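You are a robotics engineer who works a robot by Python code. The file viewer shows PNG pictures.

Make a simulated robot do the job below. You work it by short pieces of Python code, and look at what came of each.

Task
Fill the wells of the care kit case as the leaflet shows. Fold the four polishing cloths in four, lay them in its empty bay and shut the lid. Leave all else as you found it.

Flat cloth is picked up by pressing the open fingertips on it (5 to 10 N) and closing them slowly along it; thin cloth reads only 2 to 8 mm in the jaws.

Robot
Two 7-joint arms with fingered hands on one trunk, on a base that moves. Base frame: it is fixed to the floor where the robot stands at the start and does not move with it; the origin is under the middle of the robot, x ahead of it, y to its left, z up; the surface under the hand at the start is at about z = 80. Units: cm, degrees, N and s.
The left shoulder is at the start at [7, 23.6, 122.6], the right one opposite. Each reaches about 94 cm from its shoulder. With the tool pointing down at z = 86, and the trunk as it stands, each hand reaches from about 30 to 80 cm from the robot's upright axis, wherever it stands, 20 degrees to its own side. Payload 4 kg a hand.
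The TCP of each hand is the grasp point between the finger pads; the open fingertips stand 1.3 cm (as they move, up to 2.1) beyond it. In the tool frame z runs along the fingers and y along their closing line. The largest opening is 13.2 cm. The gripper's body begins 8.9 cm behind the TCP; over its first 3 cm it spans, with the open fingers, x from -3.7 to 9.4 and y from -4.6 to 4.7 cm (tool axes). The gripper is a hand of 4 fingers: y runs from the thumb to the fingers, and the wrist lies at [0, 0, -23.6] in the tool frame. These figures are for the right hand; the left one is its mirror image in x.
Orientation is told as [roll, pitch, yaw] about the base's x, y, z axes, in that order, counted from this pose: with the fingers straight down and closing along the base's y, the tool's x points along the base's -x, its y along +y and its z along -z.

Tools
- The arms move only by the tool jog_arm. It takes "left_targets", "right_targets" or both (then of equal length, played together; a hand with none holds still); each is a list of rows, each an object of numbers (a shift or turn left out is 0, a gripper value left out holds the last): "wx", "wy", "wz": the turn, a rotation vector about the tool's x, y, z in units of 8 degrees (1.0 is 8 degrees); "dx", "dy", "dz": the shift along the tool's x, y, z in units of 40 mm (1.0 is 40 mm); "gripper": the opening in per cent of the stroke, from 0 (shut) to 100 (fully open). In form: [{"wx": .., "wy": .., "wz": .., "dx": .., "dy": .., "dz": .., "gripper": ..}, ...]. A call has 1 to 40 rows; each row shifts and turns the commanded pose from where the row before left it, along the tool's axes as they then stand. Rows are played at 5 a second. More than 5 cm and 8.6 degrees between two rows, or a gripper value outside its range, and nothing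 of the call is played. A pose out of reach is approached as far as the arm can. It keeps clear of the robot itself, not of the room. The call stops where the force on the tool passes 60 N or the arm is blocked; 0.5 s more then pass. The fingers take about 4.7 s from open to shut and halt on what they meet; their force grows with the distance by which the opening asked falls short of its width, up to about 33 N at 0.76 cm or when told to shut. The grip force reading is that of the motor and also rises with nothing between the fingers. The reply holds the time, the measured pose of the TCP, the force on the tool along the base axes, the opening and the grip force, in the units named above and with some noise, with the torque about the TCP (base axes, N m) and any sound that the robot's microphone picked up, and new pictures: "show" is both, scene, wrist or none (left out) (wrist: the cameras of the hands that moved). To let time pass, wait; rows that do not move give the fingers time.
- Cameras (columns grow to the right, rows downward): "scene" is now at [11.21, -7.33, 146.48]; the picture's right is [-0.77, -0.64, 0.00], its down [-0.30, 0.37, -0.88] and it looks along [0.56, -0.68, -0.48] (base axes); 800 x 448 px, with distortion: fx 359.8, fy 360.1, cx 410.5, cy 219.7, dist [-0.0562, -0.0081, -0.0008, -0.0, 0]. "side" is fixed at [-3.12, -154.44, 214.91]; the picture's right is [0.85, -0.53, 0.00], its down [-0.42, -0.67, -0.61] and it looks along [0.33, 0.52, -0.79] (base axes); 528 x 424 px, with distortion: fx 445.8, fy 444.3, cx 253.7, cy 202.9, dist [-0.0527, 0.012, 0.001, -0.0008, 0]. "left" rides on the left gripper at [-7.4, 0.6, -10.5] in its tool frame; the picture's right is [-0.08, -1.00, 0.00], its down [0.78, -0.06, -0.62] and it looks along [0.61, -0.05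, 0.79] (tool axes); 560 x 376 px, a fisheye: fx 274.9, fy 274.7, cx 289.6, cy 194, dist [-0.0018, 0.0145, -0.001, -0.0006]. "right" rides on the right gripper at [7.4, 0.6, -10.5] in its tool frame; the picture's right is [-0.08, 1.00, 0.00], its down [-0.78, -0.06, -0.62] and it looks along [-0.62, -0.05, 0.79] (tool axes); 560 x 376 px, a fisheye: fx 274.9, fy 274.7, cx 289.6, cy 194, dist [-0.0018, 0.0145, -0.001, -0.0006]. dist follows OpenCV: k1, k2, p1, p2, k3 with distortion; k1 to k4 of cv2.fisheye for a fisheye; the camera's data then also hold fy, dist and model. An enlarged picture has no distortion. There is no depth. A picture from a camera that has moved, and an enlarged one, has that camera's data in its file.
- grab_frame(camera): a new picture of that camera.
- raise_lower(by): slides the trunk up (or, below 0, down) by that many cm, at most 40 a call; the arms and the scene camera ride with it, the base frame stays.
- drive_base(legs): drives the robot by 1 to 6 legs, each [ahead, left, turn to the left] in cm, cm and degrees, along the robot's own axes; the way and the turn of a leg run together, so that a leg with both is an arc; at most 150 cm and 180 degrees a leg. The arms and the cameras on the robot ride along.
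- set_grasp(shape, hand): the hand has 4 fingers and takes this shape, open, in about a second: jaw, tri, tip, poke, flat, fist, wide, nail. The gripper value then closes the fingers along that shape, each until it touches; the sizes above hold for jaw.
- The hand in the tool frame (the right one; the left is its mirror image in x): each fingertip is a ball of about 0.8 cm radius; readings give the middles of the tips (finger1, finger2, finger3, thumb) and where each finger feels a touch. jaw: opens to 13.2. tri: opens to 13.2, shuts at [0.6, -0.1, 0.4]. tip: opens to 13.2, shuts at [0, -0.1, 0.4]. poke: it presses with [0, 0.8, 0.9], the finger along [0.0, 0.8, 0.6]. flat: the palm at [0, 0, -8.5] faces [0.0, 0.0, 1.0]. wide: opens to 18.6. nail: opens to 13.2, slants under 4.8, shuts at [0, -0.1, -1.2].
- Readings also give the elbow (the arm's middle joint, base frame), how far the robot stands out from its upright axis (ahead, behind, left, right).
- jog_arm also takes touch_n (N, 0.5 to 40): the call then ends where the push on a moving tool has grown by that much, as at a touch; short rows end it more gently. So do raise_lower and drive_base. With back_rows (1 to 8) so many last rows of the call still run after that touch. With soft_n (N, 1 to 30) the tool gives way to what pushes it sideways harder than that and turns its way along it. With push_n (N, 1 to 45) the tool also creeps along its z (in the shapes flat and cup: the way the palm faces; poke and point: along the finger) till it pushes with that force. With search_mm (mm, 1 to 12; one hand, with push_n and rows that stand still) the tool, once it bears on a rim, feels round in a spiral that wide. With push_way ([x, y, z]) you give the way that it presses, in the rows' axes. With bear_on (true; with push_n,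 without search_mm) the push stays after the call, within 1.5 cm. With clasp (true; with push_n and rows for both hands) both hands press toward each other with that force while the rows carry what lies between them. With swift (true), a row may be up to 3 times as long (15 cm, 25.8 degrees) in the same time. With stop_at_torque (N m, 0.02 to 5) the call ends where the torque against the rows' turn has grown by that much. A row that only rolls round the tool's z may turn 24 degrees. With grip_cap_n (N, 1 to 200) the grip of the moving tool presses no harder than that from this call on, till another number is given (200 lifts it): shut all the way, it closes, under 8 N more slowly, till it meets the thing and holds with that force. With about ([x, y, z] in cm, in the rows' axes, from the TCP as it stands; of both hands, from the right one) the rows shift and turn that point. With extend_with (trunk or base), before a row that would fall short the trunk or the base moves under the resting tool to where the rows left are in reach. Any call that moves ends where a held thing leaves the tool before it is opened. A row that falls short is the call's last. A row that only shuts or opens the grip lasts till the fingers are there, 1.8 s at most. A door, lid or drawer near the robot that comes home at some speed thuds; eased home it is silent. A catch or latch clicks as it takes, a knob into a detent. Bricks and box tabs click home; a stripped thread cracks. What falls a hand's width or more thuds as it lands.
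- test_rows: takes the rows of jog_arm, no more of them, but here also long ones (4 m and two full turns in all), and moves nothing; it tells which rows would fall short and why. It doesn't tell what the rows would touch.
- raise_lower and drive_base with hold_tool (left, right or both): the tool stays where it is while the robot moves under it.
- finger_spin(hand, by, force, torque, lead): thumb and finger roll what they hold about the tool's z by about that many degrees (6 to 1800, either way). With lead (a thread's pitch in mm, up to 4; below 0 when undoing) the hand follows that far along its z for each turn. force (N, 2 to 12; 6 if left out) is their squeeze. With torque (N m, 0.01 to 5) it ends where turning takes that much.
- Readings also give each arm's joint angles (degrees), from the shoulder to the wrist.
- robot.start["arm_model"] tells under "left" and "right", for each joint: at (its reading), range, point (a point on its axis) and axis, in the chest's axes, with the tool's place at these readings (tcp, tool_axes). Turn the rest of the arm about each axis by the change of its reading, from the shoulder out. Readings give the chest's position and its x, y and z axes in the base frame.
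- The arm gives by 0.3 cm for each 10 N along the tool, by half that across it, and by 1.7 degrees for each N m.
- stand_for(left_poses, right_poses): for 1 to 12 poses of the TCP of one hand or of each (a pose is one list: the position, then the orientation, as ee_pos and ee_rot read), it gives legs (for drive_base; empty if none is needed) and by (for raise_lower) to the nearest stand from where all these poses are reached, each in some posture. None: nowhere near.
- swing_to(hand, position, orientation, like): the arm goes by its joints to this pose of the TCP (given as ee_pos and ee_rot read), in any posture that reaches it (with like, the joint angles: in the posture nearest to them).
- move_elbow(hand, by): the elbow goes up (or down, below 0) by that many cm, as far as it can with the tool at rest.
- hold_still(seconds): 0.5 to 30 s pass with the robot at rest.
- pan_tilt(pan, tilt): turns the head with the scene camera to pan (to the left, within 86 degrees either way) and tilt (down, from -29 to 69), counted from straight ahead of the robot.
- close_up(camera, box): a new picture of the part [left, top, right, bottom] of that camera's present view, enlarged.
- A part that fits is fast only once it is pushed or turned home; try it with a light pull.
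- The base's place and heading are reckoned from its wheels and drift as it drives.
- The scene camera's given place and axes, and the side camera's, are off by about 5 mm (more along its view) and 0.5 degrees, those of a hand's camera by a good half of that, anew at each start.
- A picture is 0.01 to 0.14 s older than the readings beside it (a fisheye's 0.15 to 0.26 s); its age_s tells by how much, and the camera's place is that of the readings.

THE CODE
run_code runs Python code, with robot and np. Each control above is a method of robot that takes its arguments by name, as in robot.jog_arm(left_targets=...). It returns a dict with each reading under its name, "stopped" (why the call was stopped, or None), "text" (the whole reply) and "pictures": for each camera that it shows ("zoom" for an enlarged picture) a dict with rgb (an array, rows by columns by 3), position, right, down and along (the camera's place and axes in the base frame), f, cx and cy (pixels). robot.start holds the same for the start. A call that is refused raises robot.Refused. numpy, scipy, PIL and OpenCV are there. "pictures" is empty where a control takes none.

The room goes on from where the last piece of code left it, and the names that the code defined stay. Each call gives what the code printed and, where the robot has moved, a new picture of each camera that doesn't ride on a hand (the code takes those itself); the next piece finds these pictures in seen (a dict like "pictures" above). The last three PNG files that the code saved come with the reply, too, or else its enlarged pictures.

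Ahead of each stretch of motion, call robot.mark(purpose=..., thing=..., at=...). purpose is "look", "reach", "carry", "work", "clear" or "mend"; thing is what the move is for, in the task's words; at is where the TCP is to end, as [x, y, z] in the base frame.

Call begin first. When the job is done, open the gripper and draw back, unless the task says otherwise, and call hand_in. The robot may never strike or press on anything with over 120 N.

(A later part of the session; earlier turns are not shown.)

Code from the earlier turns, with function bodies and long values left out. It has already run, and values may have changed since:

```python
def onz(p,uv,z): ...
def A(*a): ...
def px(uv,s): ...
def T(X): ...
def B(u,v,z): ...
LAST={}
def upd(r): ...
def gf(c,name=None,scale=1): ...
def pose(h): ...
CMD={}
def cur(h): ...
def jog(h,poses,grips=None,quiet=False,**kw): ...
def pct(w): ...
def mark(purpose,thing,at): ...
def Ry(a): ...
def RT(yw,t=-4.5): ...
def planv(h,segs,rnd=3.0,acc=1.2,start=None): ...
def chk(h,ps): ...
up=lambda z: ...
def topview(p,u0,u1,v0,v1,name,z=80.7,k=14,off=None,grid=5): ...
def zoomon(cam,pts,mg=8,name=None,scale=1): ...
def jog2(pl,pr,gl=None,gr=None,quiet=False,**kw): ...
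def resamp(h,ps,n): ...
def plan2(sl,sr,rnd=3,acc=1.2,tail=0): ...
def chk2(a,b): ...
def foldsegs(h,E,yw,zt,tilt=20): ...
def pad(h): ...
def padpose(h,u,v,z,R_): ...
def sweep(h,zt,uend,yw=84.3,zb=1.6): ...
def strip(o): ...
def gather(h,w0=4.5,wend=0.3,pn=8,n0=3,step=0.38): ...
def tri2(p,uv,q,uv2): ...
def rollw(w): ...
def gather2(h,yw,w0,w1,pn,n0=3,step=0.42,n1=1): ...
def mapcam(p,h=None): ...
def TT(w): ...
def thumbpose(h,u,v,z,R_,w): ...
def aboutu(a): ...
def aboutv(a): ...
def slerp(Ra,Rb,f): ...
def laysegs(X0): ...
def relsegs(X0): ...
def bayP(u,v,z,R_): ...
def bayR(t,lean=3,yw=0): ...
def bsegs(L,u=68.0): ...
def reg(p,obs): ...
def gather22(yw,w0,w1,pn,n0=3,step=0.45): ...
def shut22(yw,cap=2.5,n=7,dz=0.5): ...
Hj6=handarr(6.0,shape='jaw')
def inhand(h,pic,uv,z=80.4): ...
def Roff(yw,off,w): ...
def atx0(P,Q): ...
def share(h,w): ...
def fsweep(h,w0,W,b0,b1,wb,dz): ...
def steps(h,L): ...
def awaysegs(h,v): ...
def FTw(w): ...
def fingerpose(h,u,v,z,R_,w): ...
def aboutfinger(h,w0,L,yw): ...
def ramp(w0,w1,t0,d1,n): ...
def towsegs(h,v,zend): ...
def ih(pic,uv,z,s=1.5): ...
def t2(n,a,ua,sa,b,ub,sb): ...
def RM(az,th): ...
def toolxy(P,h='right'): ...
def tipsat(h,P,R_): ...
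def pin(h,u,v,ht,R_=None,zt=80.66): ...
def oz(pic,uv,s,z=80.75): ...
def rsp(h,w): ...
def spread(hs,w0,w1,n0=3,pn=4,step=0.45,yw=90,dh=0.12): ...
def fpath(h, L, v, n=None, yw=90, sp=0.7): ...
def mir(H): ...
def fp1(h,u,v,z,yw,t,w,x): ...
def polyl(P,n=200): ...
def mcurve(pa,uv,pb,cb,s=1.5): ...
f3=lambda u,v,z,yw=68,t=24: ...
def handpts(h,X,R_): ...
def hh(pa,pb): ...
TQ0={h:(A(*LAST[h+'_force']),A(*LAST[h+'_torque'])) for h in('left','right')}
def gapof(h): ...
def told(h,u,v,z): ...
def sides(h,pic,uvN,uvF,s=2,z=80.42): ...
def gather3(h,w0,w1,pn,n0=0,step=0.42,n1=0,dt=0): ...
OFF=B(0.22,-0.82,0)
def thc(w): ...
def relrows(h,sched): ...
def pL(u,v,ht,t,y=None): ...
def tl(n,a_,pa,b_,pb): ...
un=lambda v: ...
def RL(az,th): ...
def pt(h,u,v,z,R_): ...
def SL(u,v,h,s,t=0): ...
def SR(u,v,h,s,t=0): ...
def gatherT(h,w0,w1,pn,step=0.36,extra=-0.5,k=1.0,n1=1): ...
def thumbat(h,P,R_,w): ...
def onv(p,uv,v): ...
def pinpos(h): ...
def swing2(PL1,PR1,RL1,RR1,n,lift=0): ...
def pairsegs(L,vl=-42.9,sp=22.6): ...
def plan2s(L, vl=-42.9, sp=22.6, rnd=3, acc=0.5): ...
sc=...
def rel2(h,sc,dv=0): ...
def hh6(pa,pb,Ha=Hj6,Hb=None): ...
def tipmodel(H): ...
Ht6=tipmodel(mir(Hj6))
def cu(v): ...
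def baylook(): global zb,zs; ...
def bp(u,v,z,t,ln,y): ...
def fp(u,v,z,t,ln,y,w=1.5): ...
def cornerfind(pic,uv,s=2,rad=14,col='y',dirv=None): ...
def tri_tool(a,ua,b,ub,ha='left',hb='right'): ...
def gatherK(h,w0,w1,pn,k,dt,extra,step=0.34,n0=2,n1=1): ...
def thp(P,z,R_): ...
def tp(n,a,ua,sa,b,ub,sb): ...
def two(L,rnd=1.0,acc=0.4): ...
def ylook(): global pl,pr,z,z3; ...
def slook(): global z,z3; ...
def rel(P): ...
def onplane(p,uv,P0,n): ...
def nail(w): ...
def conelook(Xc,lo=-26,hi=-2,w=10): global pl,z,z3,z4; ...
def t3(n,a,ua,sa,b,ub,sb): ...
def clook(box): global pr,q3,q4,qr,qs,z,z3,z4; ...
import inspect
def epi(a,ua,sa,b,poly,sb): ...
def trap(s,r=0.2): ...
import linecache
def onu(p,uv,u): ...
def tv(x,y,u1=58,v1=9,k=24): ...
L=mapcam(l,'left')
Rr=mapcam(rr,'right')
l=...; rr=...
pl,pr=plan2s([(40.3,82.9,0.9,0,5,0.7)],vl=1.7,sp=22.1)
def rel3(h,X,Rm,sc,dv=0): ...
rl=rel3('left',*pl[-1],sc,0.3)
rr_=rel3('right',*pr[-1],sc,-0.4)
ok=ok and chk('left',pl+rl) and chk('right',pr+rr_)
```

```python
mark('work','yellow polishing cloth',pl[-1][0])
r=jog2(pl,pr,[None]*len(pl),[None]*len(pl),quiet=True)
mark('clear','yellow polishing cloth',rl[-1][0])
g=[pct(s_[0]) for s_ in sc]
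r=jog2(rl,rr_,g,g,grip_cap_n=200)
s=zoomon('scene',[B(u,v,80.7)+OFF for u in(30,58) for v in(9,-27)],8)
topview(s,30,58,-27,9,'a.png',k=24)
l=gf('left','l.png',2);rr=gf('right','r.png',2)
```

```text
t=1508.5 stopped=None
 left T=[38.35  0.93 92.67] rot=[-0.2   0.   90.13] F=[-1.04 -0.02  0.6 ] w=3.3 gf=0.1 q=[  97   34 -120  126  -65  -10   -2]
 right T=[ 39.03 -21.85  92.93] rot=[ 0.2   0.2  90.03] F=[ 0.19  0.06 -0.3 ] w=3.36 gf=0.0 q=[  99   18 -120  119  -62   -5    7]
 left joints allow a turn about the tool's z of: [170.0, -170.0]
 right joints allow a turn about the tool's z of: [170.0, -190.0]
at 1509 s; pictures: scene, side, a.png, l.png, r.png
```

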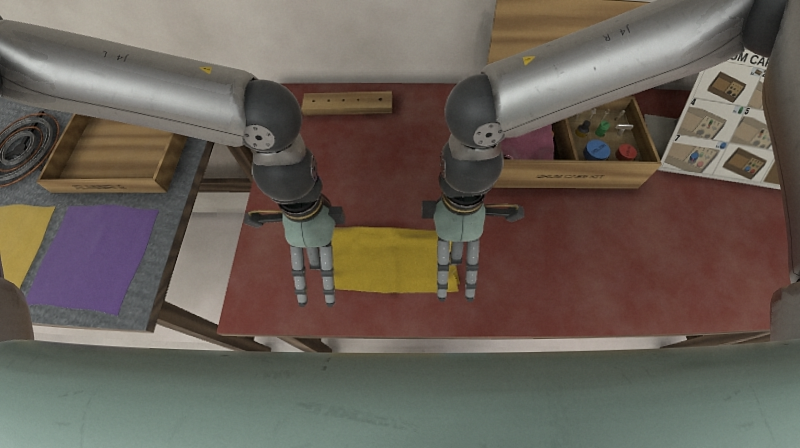

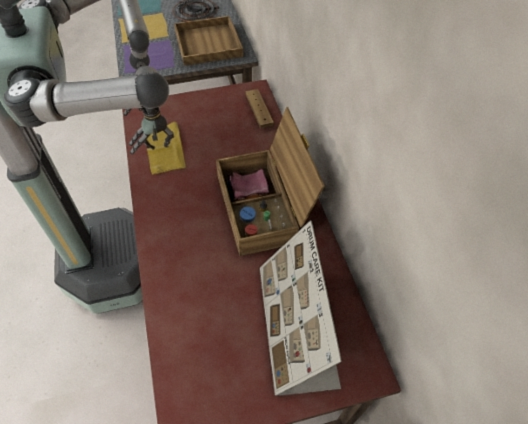

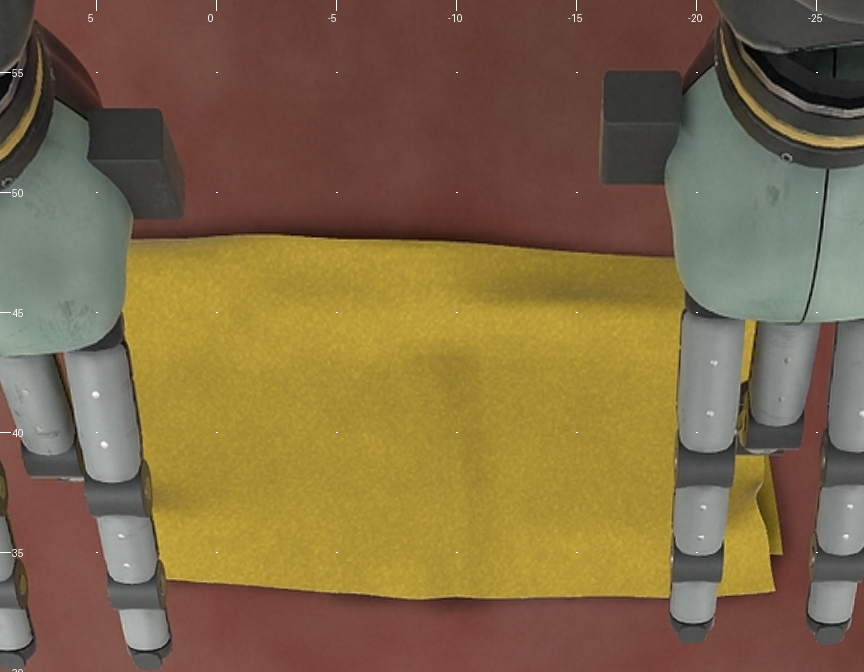

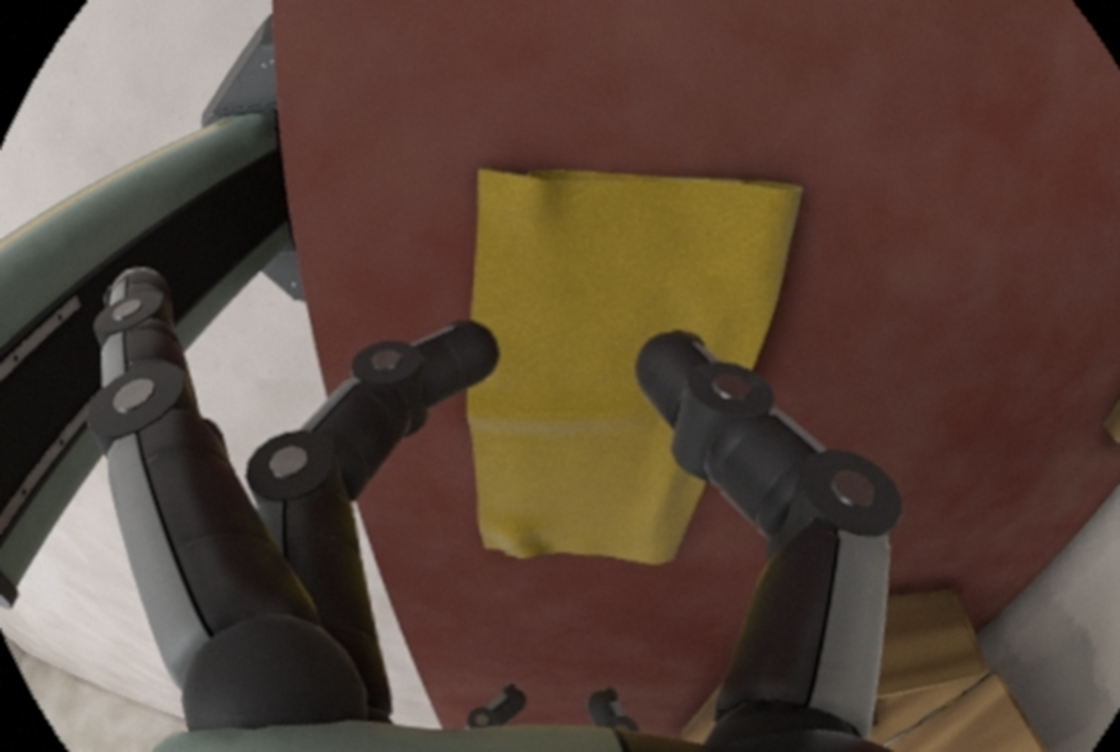

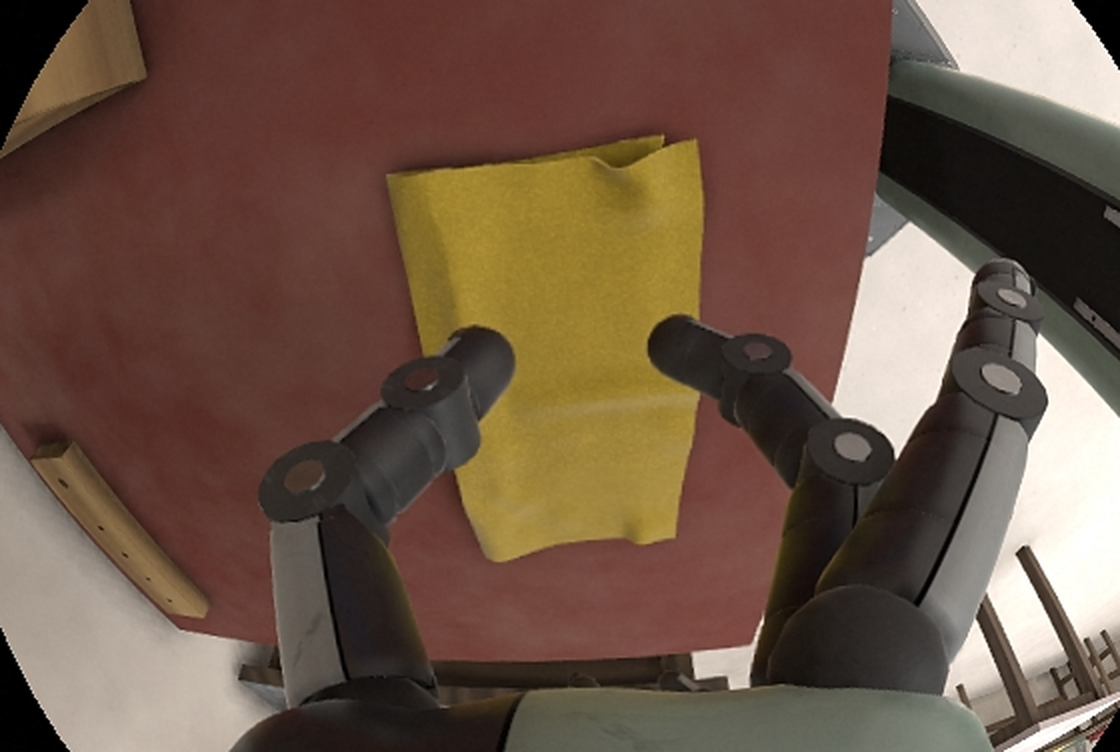

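```python
L=mapcam(l,'left');Rr=mapcam(rr,'right')
print('topL',oz(L,(479,168),2,80.9),'botL',oz(L,(530,172),2,80.8),'foldL',oz(L,(802,186),2,81.3))
print('topR',oz(Rr,(697,139),2,80.9),'botR',oz(Rr,(663,135),2,80.8),'foldR',oz(Rr,(387,175),2,81.3))
print('midL edge',oz(L,(700,177),2,80.9),'midR edge',oz(Rr,(480,165),2,80.9))
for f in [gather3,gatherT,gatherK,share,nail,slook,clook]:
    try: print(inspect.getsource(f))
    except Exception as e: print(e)
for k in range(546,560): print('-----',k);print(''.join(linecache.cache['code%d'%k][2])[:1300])
```

```text
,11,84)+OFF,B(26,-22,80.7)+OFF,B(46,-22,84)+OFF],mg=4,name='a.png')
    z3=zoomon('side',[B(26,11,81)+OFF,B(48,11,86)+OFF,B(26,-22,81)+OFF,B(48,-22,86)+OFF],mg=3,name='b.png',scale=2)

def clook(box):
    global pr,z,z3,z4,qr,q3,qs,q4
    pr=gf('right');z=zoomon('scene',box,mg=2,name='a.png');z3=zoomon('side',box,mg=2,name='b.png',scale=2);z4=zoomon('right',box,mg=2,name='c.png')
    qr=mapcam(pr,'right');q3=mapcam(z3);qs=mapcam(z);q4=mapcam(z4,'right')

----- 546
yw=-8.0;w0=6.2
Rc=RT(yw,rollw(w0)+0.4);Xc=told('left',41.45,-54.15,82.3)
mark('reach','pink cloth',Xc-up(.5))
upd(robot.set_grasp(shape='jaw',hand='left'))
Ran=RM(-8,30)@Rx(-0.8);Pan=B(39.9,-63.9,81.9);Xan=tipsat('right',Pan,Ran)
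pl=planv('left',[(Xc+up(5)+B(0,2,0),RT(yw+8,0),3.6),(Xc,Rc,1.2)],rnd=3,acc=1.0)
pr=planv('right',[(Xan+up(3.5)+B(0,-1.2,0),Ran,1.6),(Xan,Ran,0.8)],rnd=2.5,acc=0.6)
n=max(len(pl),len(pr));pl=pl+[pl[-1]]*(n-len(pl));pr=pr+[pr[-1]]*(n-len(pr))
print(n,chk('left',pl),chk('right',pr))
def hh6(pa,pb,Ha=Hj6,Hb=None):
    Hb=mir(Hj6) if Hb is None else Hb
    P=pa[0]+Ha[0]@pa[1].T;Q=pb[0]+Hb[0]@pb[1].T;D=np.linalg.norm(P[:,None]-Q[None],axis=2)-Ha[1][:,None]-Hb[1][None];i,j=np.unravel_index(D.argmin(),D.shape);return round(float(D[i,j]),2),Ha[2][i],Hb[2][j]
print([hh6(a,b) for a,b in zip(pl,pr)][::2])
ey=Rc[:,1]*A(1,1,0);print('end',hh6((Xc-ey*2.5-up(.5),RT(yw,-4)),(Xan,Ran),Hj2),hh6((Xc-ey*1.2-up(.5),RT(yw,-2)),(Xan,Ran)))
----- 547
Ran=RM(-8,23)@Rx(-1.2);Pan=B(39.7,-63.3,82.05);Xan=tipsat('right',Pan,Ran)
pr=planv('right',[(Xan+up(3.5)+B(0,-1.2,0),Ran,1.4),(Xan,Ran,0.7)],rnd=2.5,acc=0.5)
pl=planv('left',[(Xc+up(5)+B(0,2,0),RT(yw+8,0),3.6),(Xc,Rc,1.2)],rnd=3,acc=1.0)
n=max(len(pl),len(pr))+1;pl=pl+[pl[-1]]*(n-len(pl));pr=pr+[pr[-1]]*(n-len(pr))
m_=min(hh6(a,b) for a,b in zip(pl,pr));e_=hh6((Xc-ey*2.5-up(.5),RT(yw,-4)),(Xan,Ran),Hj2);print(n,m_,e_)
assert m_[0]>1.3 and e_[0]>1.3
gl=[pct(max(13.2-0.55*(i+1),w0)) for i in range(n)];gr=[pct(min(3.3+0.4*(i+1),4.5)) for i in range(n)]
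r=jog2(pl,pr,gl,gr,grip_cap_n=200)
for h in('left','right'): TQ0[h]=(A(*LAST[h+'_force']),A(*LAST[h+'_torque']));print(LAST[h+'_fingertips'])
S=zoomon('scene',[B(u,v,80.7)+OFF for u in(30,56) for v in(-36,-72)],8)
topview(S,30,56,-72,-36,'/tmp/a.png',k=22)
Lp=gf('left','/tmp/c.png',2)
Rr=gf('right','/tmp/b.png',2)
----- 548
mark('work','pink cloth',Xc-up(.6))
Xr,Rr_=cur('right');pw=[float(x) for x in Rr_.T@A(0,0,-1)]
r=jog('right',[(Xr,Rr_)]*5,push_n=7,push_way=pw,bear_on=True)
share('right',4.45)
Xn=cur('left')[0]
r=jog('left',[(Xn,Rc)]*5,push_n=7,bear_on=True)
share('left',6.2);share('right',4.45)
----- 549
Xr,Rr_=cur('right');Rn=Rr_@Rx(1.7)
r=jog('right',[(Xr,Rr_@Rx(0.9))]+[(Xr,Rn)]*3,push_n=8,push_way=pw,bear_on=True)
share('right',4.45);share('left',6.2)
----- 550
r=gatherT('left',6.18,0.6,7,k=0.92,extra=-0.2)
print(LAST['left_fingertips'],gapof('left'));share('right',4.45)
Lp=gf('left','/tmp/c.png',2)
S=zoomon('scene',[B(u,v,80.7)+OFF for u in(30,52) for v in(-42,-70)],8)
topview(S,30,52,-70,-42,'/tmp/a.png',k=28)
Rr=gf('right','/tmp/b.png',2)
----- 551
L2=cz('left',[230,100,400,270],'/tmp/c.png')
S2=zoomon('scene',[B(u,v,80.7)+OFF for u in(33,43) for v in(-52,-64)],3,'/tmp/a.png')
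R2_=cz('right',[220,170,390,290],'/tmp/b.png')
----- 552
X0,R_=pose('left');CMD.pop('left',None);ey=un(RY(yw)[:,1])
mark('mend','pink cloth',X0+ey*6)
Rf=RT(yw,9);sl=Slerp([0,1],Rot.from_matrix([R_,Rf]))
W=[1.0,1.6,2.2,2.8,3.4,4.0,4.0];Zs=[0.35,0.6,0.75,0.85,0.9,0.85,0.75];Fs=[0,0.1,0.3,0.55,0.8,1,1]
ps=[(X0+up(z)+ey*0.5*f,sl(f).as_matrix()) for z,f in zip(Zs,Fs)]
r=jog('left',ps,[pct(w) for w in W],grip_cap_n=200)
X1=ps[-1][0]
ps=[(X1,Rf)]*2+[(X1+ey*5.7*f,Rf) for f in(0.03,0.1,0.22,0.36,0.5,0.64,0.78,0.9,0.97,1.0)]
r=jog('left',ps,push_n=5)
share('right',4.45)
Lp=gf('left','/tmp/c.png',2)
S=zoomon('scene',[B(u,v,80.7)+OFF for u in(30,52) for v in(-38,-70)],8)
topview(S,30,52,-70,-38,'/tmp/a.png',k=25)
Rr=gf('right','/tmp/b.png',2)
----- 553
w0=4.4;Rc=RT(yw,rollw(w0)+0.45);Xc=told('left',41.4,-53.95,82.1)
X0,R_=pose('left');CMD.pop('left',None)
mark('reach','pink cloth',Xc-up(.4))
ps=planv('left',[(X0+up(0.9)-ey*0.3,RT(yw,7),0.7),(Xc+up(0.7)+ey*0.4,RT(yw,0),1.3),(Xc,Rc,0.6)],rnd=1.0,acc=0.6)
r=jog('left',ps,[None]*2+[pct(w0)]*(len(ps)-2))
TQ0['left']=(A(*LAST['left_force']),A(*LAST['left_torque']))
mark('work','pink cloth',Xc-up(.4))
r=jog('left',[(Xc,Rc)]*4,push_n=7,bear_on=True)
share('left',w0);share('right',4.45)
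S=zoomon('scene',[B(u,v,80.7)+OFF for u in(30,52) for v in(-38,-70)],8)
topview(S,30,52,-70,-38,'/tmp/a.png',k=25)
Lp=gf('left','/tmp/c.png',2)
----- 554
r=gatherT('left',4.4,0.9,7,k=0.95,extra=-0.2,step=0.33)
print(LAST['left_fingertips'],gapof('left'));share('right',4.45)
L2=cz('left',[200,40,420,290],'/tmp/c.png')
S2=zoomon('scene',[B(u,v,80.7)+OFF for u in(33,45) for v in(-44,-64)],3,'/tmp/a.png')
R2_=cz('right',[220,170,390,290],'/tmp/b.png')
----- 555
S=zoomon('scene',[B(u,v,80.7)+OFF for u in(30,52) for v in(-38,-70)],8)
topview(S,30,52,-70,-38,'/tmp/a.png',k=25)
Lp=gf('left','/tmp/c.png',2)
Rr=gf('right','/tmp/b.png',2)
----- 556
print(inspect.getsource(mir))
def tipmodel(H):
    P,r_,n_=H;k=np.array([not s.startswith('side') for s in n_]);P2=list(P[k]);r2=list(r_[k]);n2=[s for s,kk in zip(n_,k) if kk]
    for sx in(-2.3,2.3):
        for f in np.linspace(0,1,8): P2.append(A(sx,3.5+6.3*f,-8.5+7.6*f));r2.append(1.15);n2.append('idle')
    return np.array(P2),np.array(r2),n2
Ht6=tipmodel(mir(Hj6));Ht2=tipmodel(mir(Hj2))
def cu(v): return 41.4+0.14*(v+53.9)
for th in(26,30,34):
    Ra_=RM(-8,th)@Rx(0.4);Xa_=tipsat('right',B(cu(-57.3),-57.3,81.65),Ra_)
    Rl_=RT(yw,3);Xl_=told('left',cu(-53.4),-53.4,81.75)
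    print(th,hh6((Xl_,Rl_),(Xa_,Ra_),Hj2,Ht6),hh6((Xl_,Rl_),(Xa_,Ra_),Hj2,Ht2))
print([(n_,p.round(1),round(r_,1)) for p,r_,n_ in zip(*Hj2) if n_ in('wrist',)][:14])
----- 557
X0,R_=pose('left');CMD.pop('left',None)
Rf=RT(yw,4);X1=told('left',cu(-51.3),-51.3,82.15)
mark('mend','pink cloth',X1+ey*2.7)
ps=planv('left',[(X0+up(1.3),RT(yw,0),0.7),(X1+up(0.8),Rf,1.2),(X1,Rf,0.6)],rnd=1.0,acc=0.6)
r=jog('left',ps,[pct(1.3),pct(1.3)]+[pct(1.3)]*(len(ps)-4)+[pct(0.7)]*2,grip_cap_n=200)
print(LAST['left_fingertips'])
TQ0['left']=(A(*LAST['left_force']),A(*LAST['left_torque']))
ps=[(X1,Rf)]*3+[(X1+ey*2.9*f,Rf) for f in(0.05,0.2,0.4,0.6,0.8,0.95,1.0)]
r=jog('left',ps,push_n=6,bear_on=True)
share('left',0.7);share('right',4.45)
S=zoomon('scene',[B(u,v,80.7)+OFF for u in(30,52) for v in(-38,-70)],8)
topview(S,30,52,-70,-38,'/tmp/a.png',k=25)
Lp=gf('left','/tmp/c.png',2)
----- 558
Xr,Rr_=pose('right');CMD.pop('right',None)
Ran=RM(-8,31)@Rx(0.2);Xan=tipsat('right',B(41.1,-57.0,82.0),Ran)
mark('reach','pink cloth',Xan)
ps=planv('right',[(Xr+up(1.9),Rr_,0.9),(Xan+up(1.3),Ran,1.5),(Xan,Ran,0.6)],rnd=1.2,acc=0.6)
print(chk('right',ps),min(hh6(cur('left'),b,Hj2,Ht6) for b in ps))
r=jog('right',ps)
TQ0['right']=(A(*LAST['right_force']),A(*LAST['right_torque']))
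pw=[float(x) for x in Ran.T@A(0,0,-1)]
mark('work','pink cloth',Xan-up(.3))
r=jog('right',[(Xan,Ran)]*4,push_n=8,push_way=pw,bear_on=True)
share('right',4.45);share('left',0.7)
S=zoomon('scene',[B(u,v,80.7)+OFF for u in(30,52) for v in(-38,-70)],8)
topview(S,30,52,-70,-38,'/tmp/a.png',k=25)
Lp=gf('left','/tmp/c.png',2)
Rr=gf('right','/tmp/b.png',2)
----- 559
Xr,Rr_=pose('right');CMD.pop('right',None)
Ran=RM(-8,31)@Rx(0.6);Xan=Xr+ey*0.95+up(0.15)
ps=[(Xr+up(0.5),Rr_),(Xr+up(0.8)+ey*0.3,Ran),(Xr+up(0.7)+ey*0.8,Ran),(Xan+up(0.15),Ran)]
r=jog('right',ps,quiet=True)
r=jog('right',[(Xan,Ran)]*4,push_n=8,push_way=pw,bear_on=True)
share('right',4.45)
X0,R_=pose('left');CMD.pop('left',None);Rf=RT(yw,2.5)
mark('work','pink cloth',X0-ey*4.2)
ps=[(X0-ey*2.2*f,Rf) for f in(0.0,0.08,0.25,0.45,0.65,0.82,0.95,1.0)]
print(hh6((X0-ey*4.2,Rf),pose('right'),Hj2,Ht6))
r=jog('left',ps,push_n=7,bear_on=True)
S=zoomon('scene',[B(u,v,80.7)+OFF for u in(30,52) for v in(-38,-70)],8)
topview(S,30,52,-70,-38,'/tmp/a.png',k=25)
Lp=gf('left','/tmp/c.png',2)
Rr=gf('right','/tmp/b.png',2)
at 1509 s; pictures: none, as the robot has not moved
```

```python
print('topL',oz(L,(479,168),2,80.9),'botL',oz(L,(530,172),2,80.8),'foldL',oz(L,(802,186),2,81.3))
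print('topR',oz(Rr,(697,139),2,80.9),'botR',oz(Rr,(663,135),2,80.8),'foldR',oz(Rr,(387,175),2,81.3))
print('midL edge',oz(L,(700,177),2,80.9),'midR edge',oz(Rr,(480,165),2,80.9))
```

```text
topL [33.93  3.21 80.9 ] botL [36.07  3.1  80.8 ] foldL [47.69  4.07 81.3 ]
topR [ 33.55 -23.17  80.9 ] botR [ 34.99 -23.37  80.8 ] foldR [ 46.93 -23.1   81.3 ]
midL edge [43.2   3.63 80.9 ] midR edge [ 42.84 -22.79  80.9 ]
at 1509 s; pictures: none, as the robot has not moved
```

```python
yw=0.3;w0=4.8
Rc=RT(yw,rollw(w0)+0.8);Xc=told('left',43.5,-9.6,82.9)
pl=planv('left',[(Xc+up(5)+B(0,1.5,0),RT(yw+10,0),3.2),(Xc,Rc,1.2)],rnd=3,acc=1.0)
pr=planv('right',[(told('right',39,-33,97),RT(90,0),1.6)],rnd=2.5,acc=0.6)
n=max(len(pl),len(pr));pl=pl+[pl[-1]]*(n-len(pl)+1);pr=pr+[pr[-1]]*(n-len(pr)+1);n+=1
ok=chk('left',pl) and chk('right',pr);cl=[hh6(p,q,Hj6,Ht6)[0] for p,q in zip(pl,pr)];print(n,ok,cl)
if ok and min(cl)>3:
    mark('reach','yellow polishing cloth',Xc-up(1))
    upd(robot.set_grasp(shape='jaw',hand='left'))
    r=jog2(pl,pr,[pct(w0)]*n,[None]*n,grip_cap_n=200)
    print(LAST['left_fingertips'])
    TQ0['left']=(A(*LAST['left_force']),A(*LAST['left_torque']))
    s=zoomon('scene',[B(u,v,80.7)+OFF for u in(30,52) for v in(7,-27)],8)
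    topview(s,30,52,-27,7,'a.png',k=26)
    l=gf('left','l.png',2)
```

```text
22 True [13.99, 14.53, 15.34, 16.14, 16.93, 17.59, 18.29, 19.02, 19.7, 19.95, 19.69, 19.06, 18.44, 17.83, 17.35, 16.92, 16.54, 16.15, 15.79, 15.47, 15.32, 15.32]
t=1514.4 stopped=None
 left T=[ 43.87 -10.5   82.7 ] rot=[0.3  0.1  0.53] F=[-0.95 -0.3   0.4 ] w=4.83 gf=0.0 q=[  88    9 -126   97  -54   -6  -93]
 right T=[ 39.11 -34.36  96.97] rot=[ 0.2   0.2  90.03] F=[ 0.44 -0.07 -0.3 ] w=3.36 gf=0.0 q=[ 109   41 -126  129  -64   -3   -6]
 left joints allow a turn about the tool's z of: [90.0, -280.0]
 right joints allow a turn about the tool's z of: [180.0, -170.0]
[[-2.23, 3.21, 0.51], [0.06, 3.17, 0.52], [2.25, 3.05, 0.51], [0.01, -3.37, 0.33]]
at 1514 s; pictures: scene, side, a.png, l.png
```

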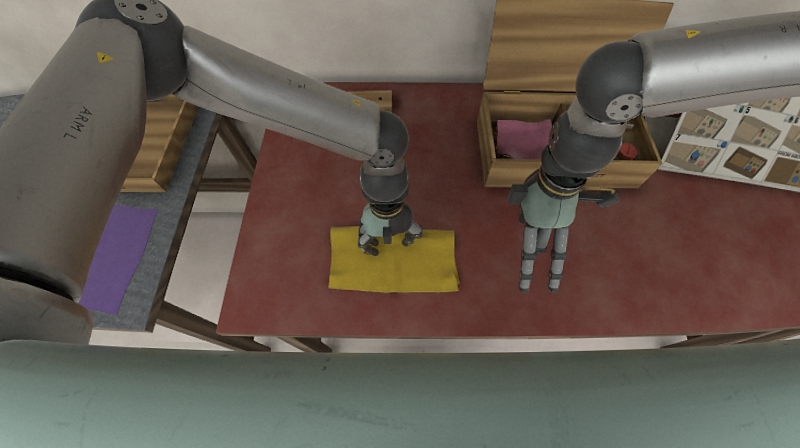

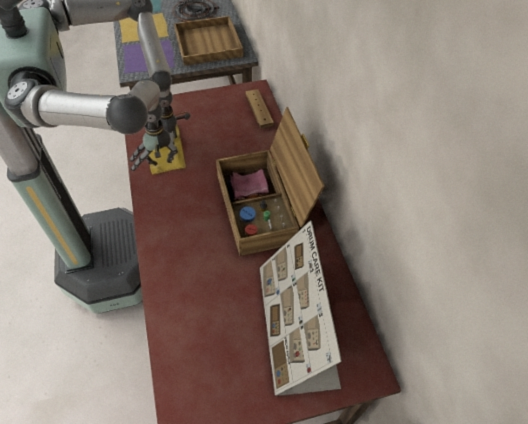

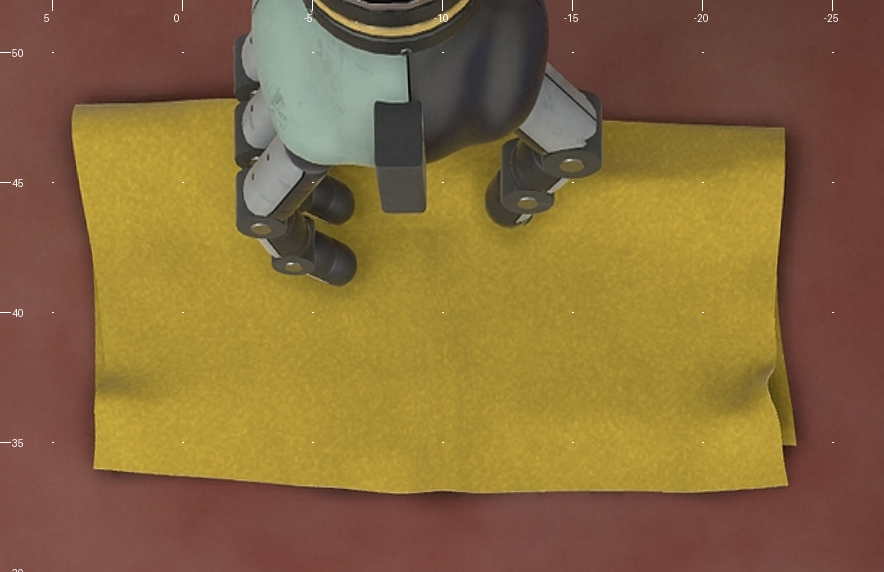

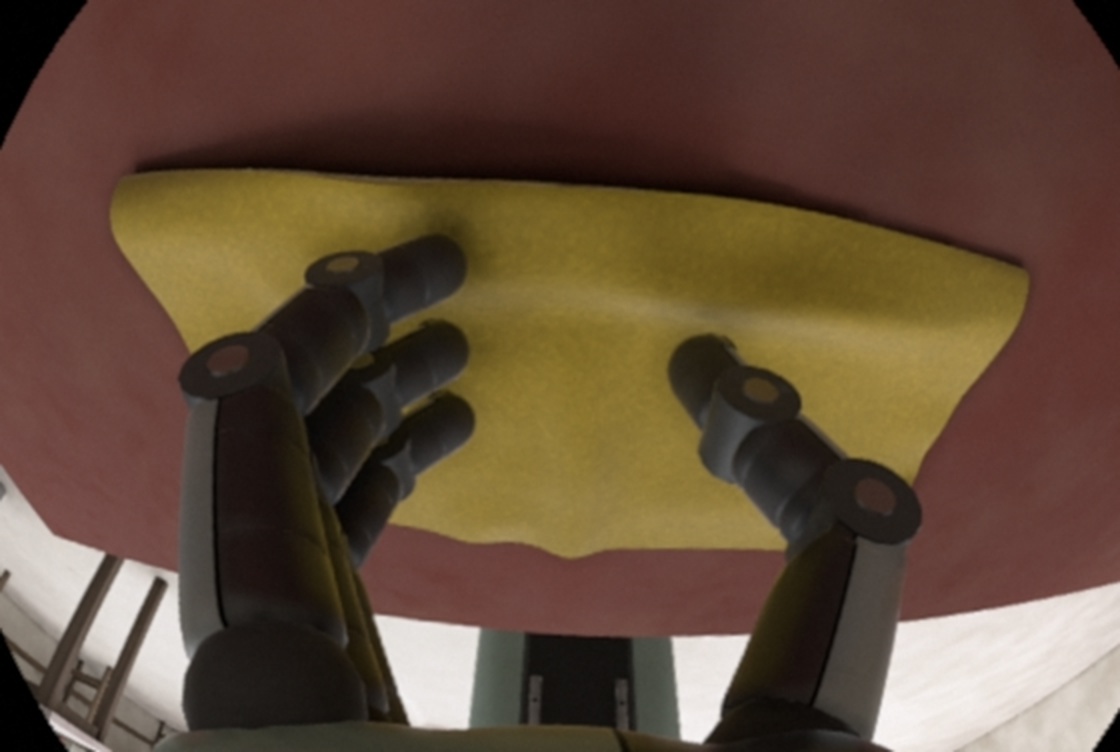

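```python
X,Rm=pose('left');zc=80.66-0.35+0.1
def rl(uv,z): return (Rm.T@(onz(l,px(uv,2),z)-X)).round(2)
for nm,uv,z in [('L fold',(111,205),81.0),('L 2',(160,299),80.55),('L3',(186,345),80.55),('R fold',(1028,280),80.9),('R2',(990,365),80.55),('R3',(950,417),80.55),('R4',(920,470),80.55),('near crest',(572,557),81.0),('fold mid',(570,183),80.9)]: print(nm,rl(uv,z))
```

```text
L fold [-3.76 13.52  1.76]
L 2 [-0.31 13.04  2.22]
L3 [ 1.45 12.57  2.22]
R fold [ -3.51 -13.85   1.72]
R2 [ -0.05 -14.44   2.07]
R3 [  2.35 -13.9    2.08]
R4 [  5.08 -14.01   2.09]
near crest [10.14 -0.86  1.71]
fold mid [-4.    0.21  1.79]
at 1514 s; pictures: none, as the robot has not moved
```

```python
X,Rm=cur('left');XL=X+Rm@A(0,-0.4,0);XL[2]=82.0
mark('work','yellow polishing cloth',XL-up(.2))
r=jog('left',[(X+Rm@A(0,-0.25,0)-up(0.15),Rm),(XL+up(0.35),Rm),(XL+up(0.1),Rm)],quiet=True)
TQ0['left']=(A(*LAST['left_force']),A(*LAST['left_torque']))
r=jog('left',[(XL,Rm)]*5,push_n=7,bear_on=True)
share('left',4.8)
l=gf('left','l.png',2)
```

```text
t=1516.6 stopped=None
 left T=[ 43.9  -10.92  81.75] rot=[0.3  0.   0.53] F=[-1.49  0.05  8.1 ] w=4.83 gf=0.0 q=[  87    8 -127   95  -54   -6  -93]
 left joints allow a turn about the tool's z of: [90.0, -280.0]
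left Fz 7.7 Fy 0.2 centre of pressure y 0.88 of +- 3.3 [[-2.23, 3.21, 0.51], [0.06, 3.17, 0.52], [2.36, 3.19, 0.49], [0.01, -3.37, 0.33]]
at 1517 s; pictures: scene, side, l.png
```

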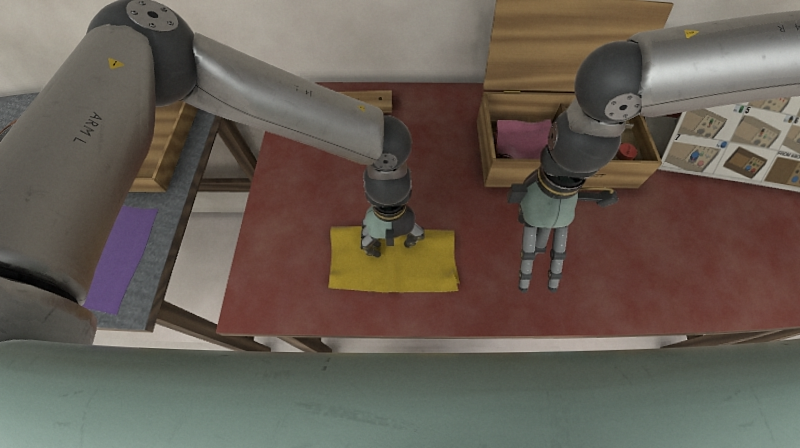

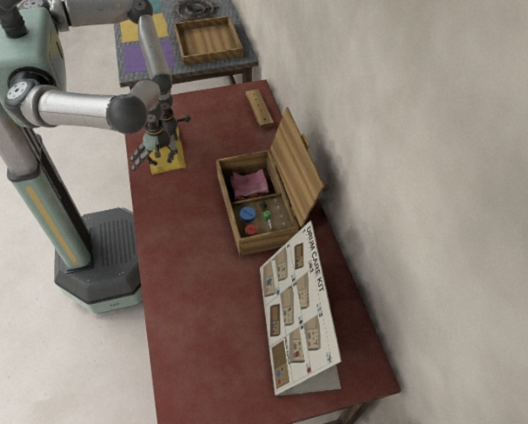

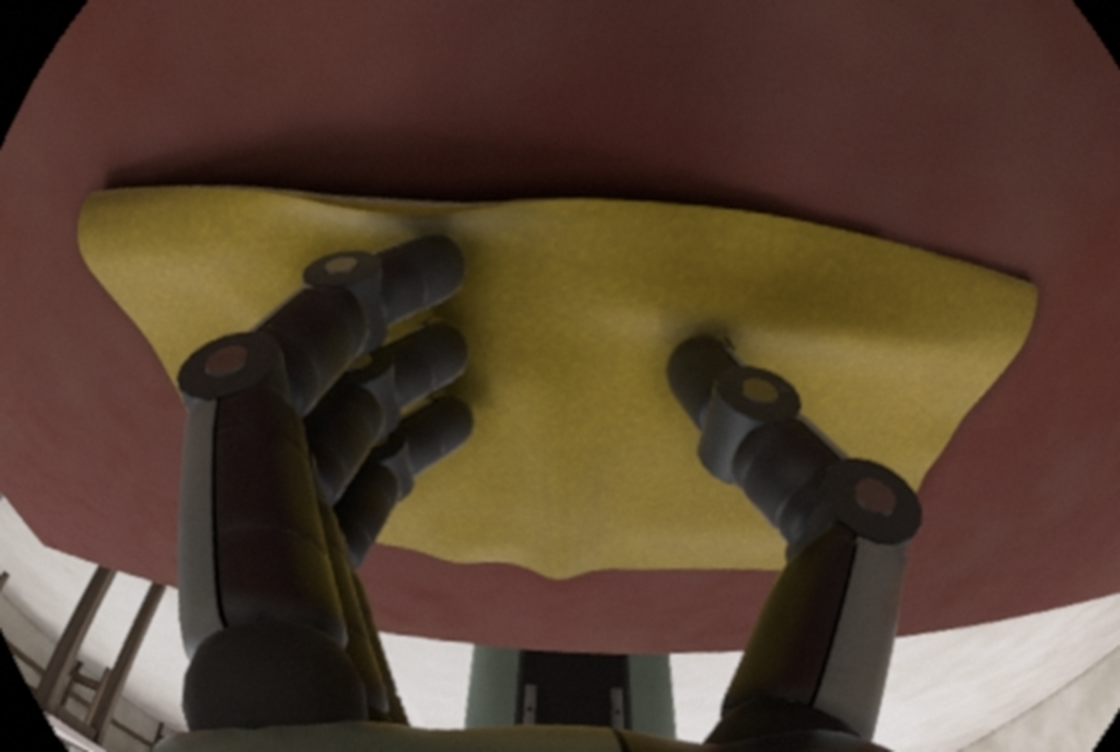

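```python
CMD.pop('left',None)
r=gather3('left',4.8,3.0,7.5,n0=0,step=0.35,n1=0,dt=-0.1)
share('left',3.0)
l=gf('left','l.png',2)
s=zoomon('scene',[B(u,v,80.7)+OFF for u in(31,48) for v in(0,-20)],4,'s.png',1.3)
rz=zoomon('right',[B(u,v,z)+OFF for u in(31,50) for v in(-6,-14) for z in(80,86)],4,'r.png',1.6)
```

```text
t=1518.3 stopped=None
 left T=[ 43.92 -11.09  81.75] rot=[ 0.7  -0.1   0.53] F=[-1.08 -0.55 11.7 ] w=2.91 gf=0.1 q=[  87    8 -127   95  -54   -6  -93]
 left joints allow a turn about the tool's z of: [90.0, -280.0]
[[-2.3, 2.32, 0.49], [-0.05, 2.3, 0.48], [2.3, 2.29, 0.46], [0.02, -2.25, 0.34]]
left Fz 11.3 Fy -0.3 centre of pressure y 0.18 of +- 2.5 [[-2.3, 2.32, 0.49], [-0.05, 2.3, 0.48], [2.3, 2.29, 0.46], [0.02, -2.25, 0.34]]
at 1518 s; pictures: scene, side, l.png, s.png, r.png
```

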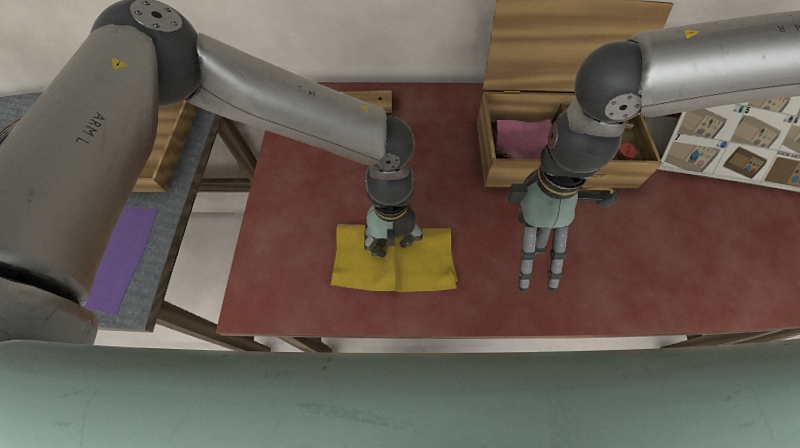

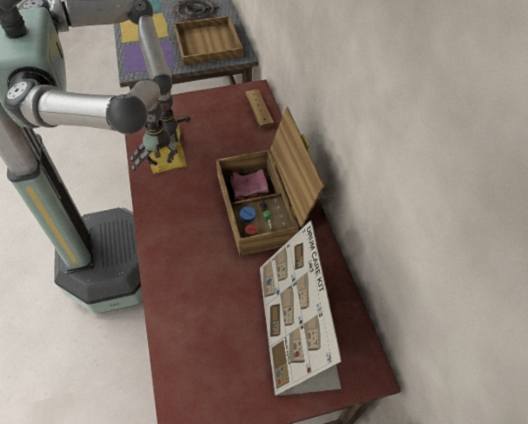

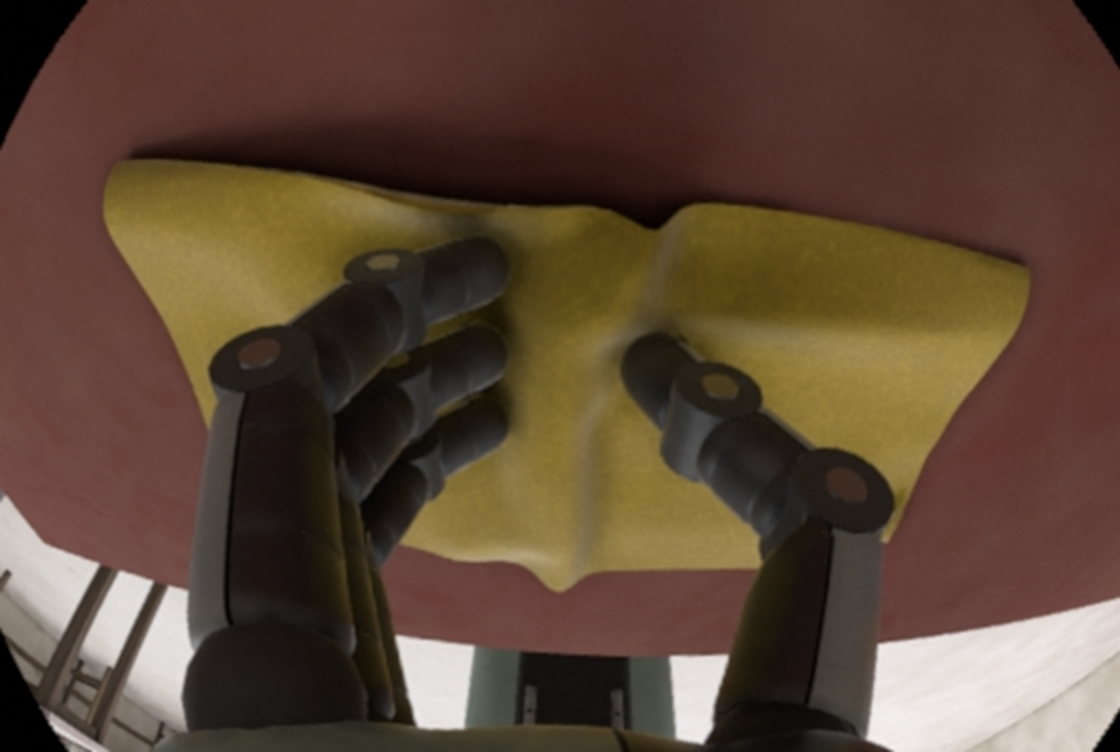

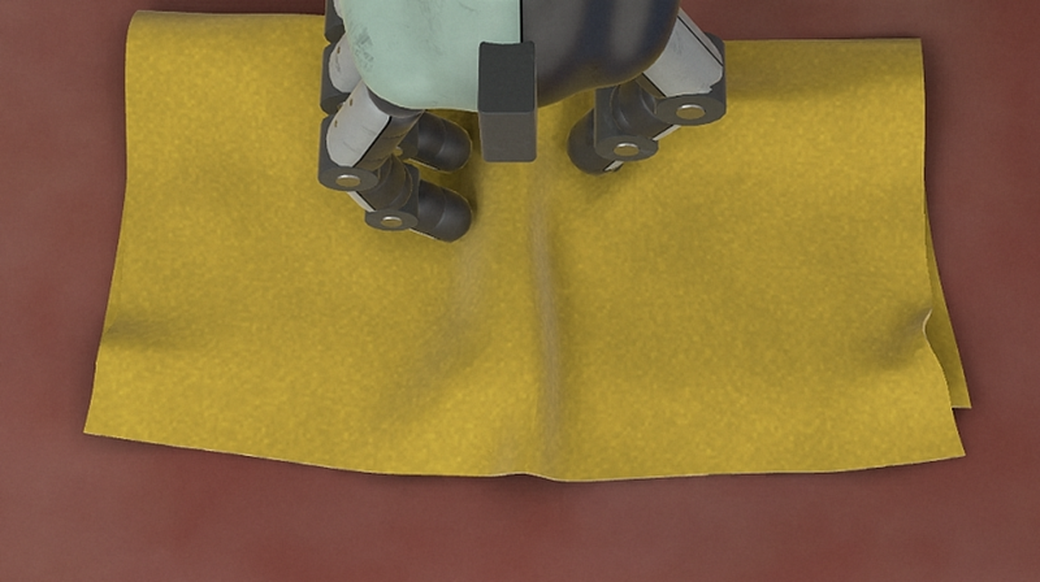

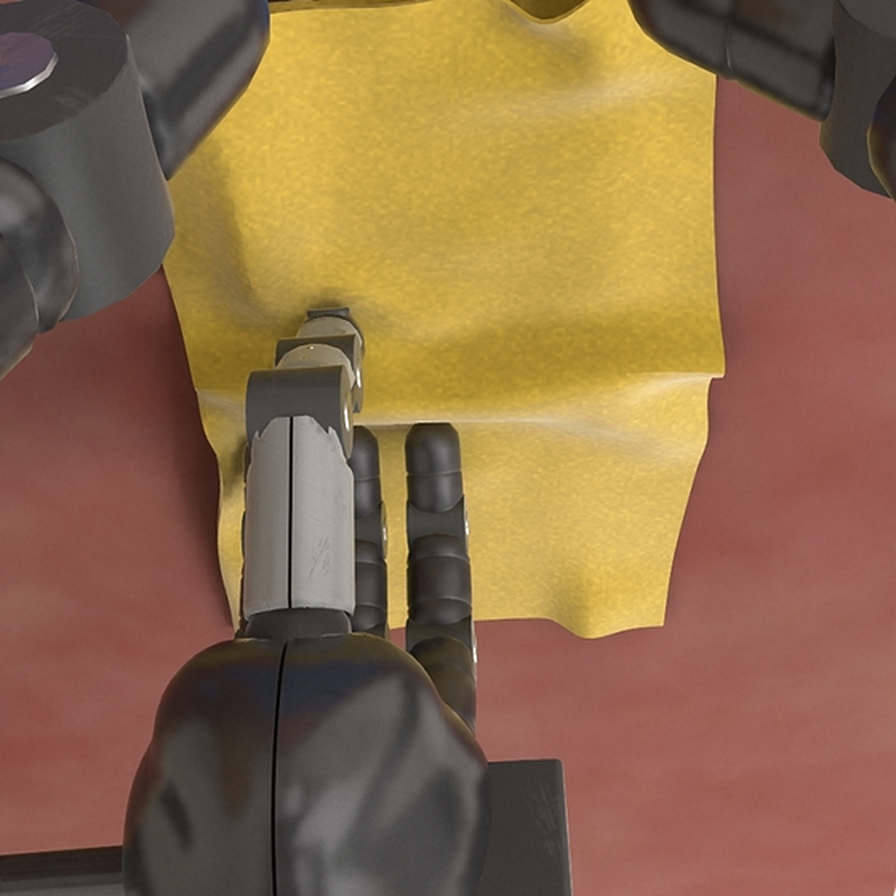

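```python
CMD.pop('left',None)
r=gather3('left',2.95,1.3,6.5,n0=0,step=0.34,n1=0,dt=0.0)
share('left',1.3)
l=gf('left','l.png',2)
s=zoomon('scene',[B(u,v,80.7)+OFF for u in(31,48) for v in(0,-20)],4,'s.png',1.3)
rz=zoomon('right',[B(u,v,z)+OFF for u in(31,50) for v in(-6,-14) for z in(80,86)],4,'r.png',1.6)
```

```text
t=1519.8 stopped=None
 left T=[ 43.89 -10.89  81.58] rot=[ 1.9  -0.1   0.53] F=[-0.83  1.62  8.  ] w=1.02 gf=3.5 q=[  87    7 -127   94  -55   -6  -92]
 left joints allow a turn about the tool's z of: [90.0, -280.0]
[[-2.33, 0.9, 0.24], [0.02, 1.34, 0.36], [2.28, 0.9, 0.32], [0.07, -0.7, -0.04]]
left Fz 7.6 Fy 2.0 centre of pressure y 0.71 of +- 1.6 [[-2.33, 0.9, 0.24], [0.02, 1.34, 0.36], [2.28, 0.9, 0.32], [0.07, -0.7, -0.04]]
at 1520 s; pictures: scene, side, l.png, s.png, r.png
```

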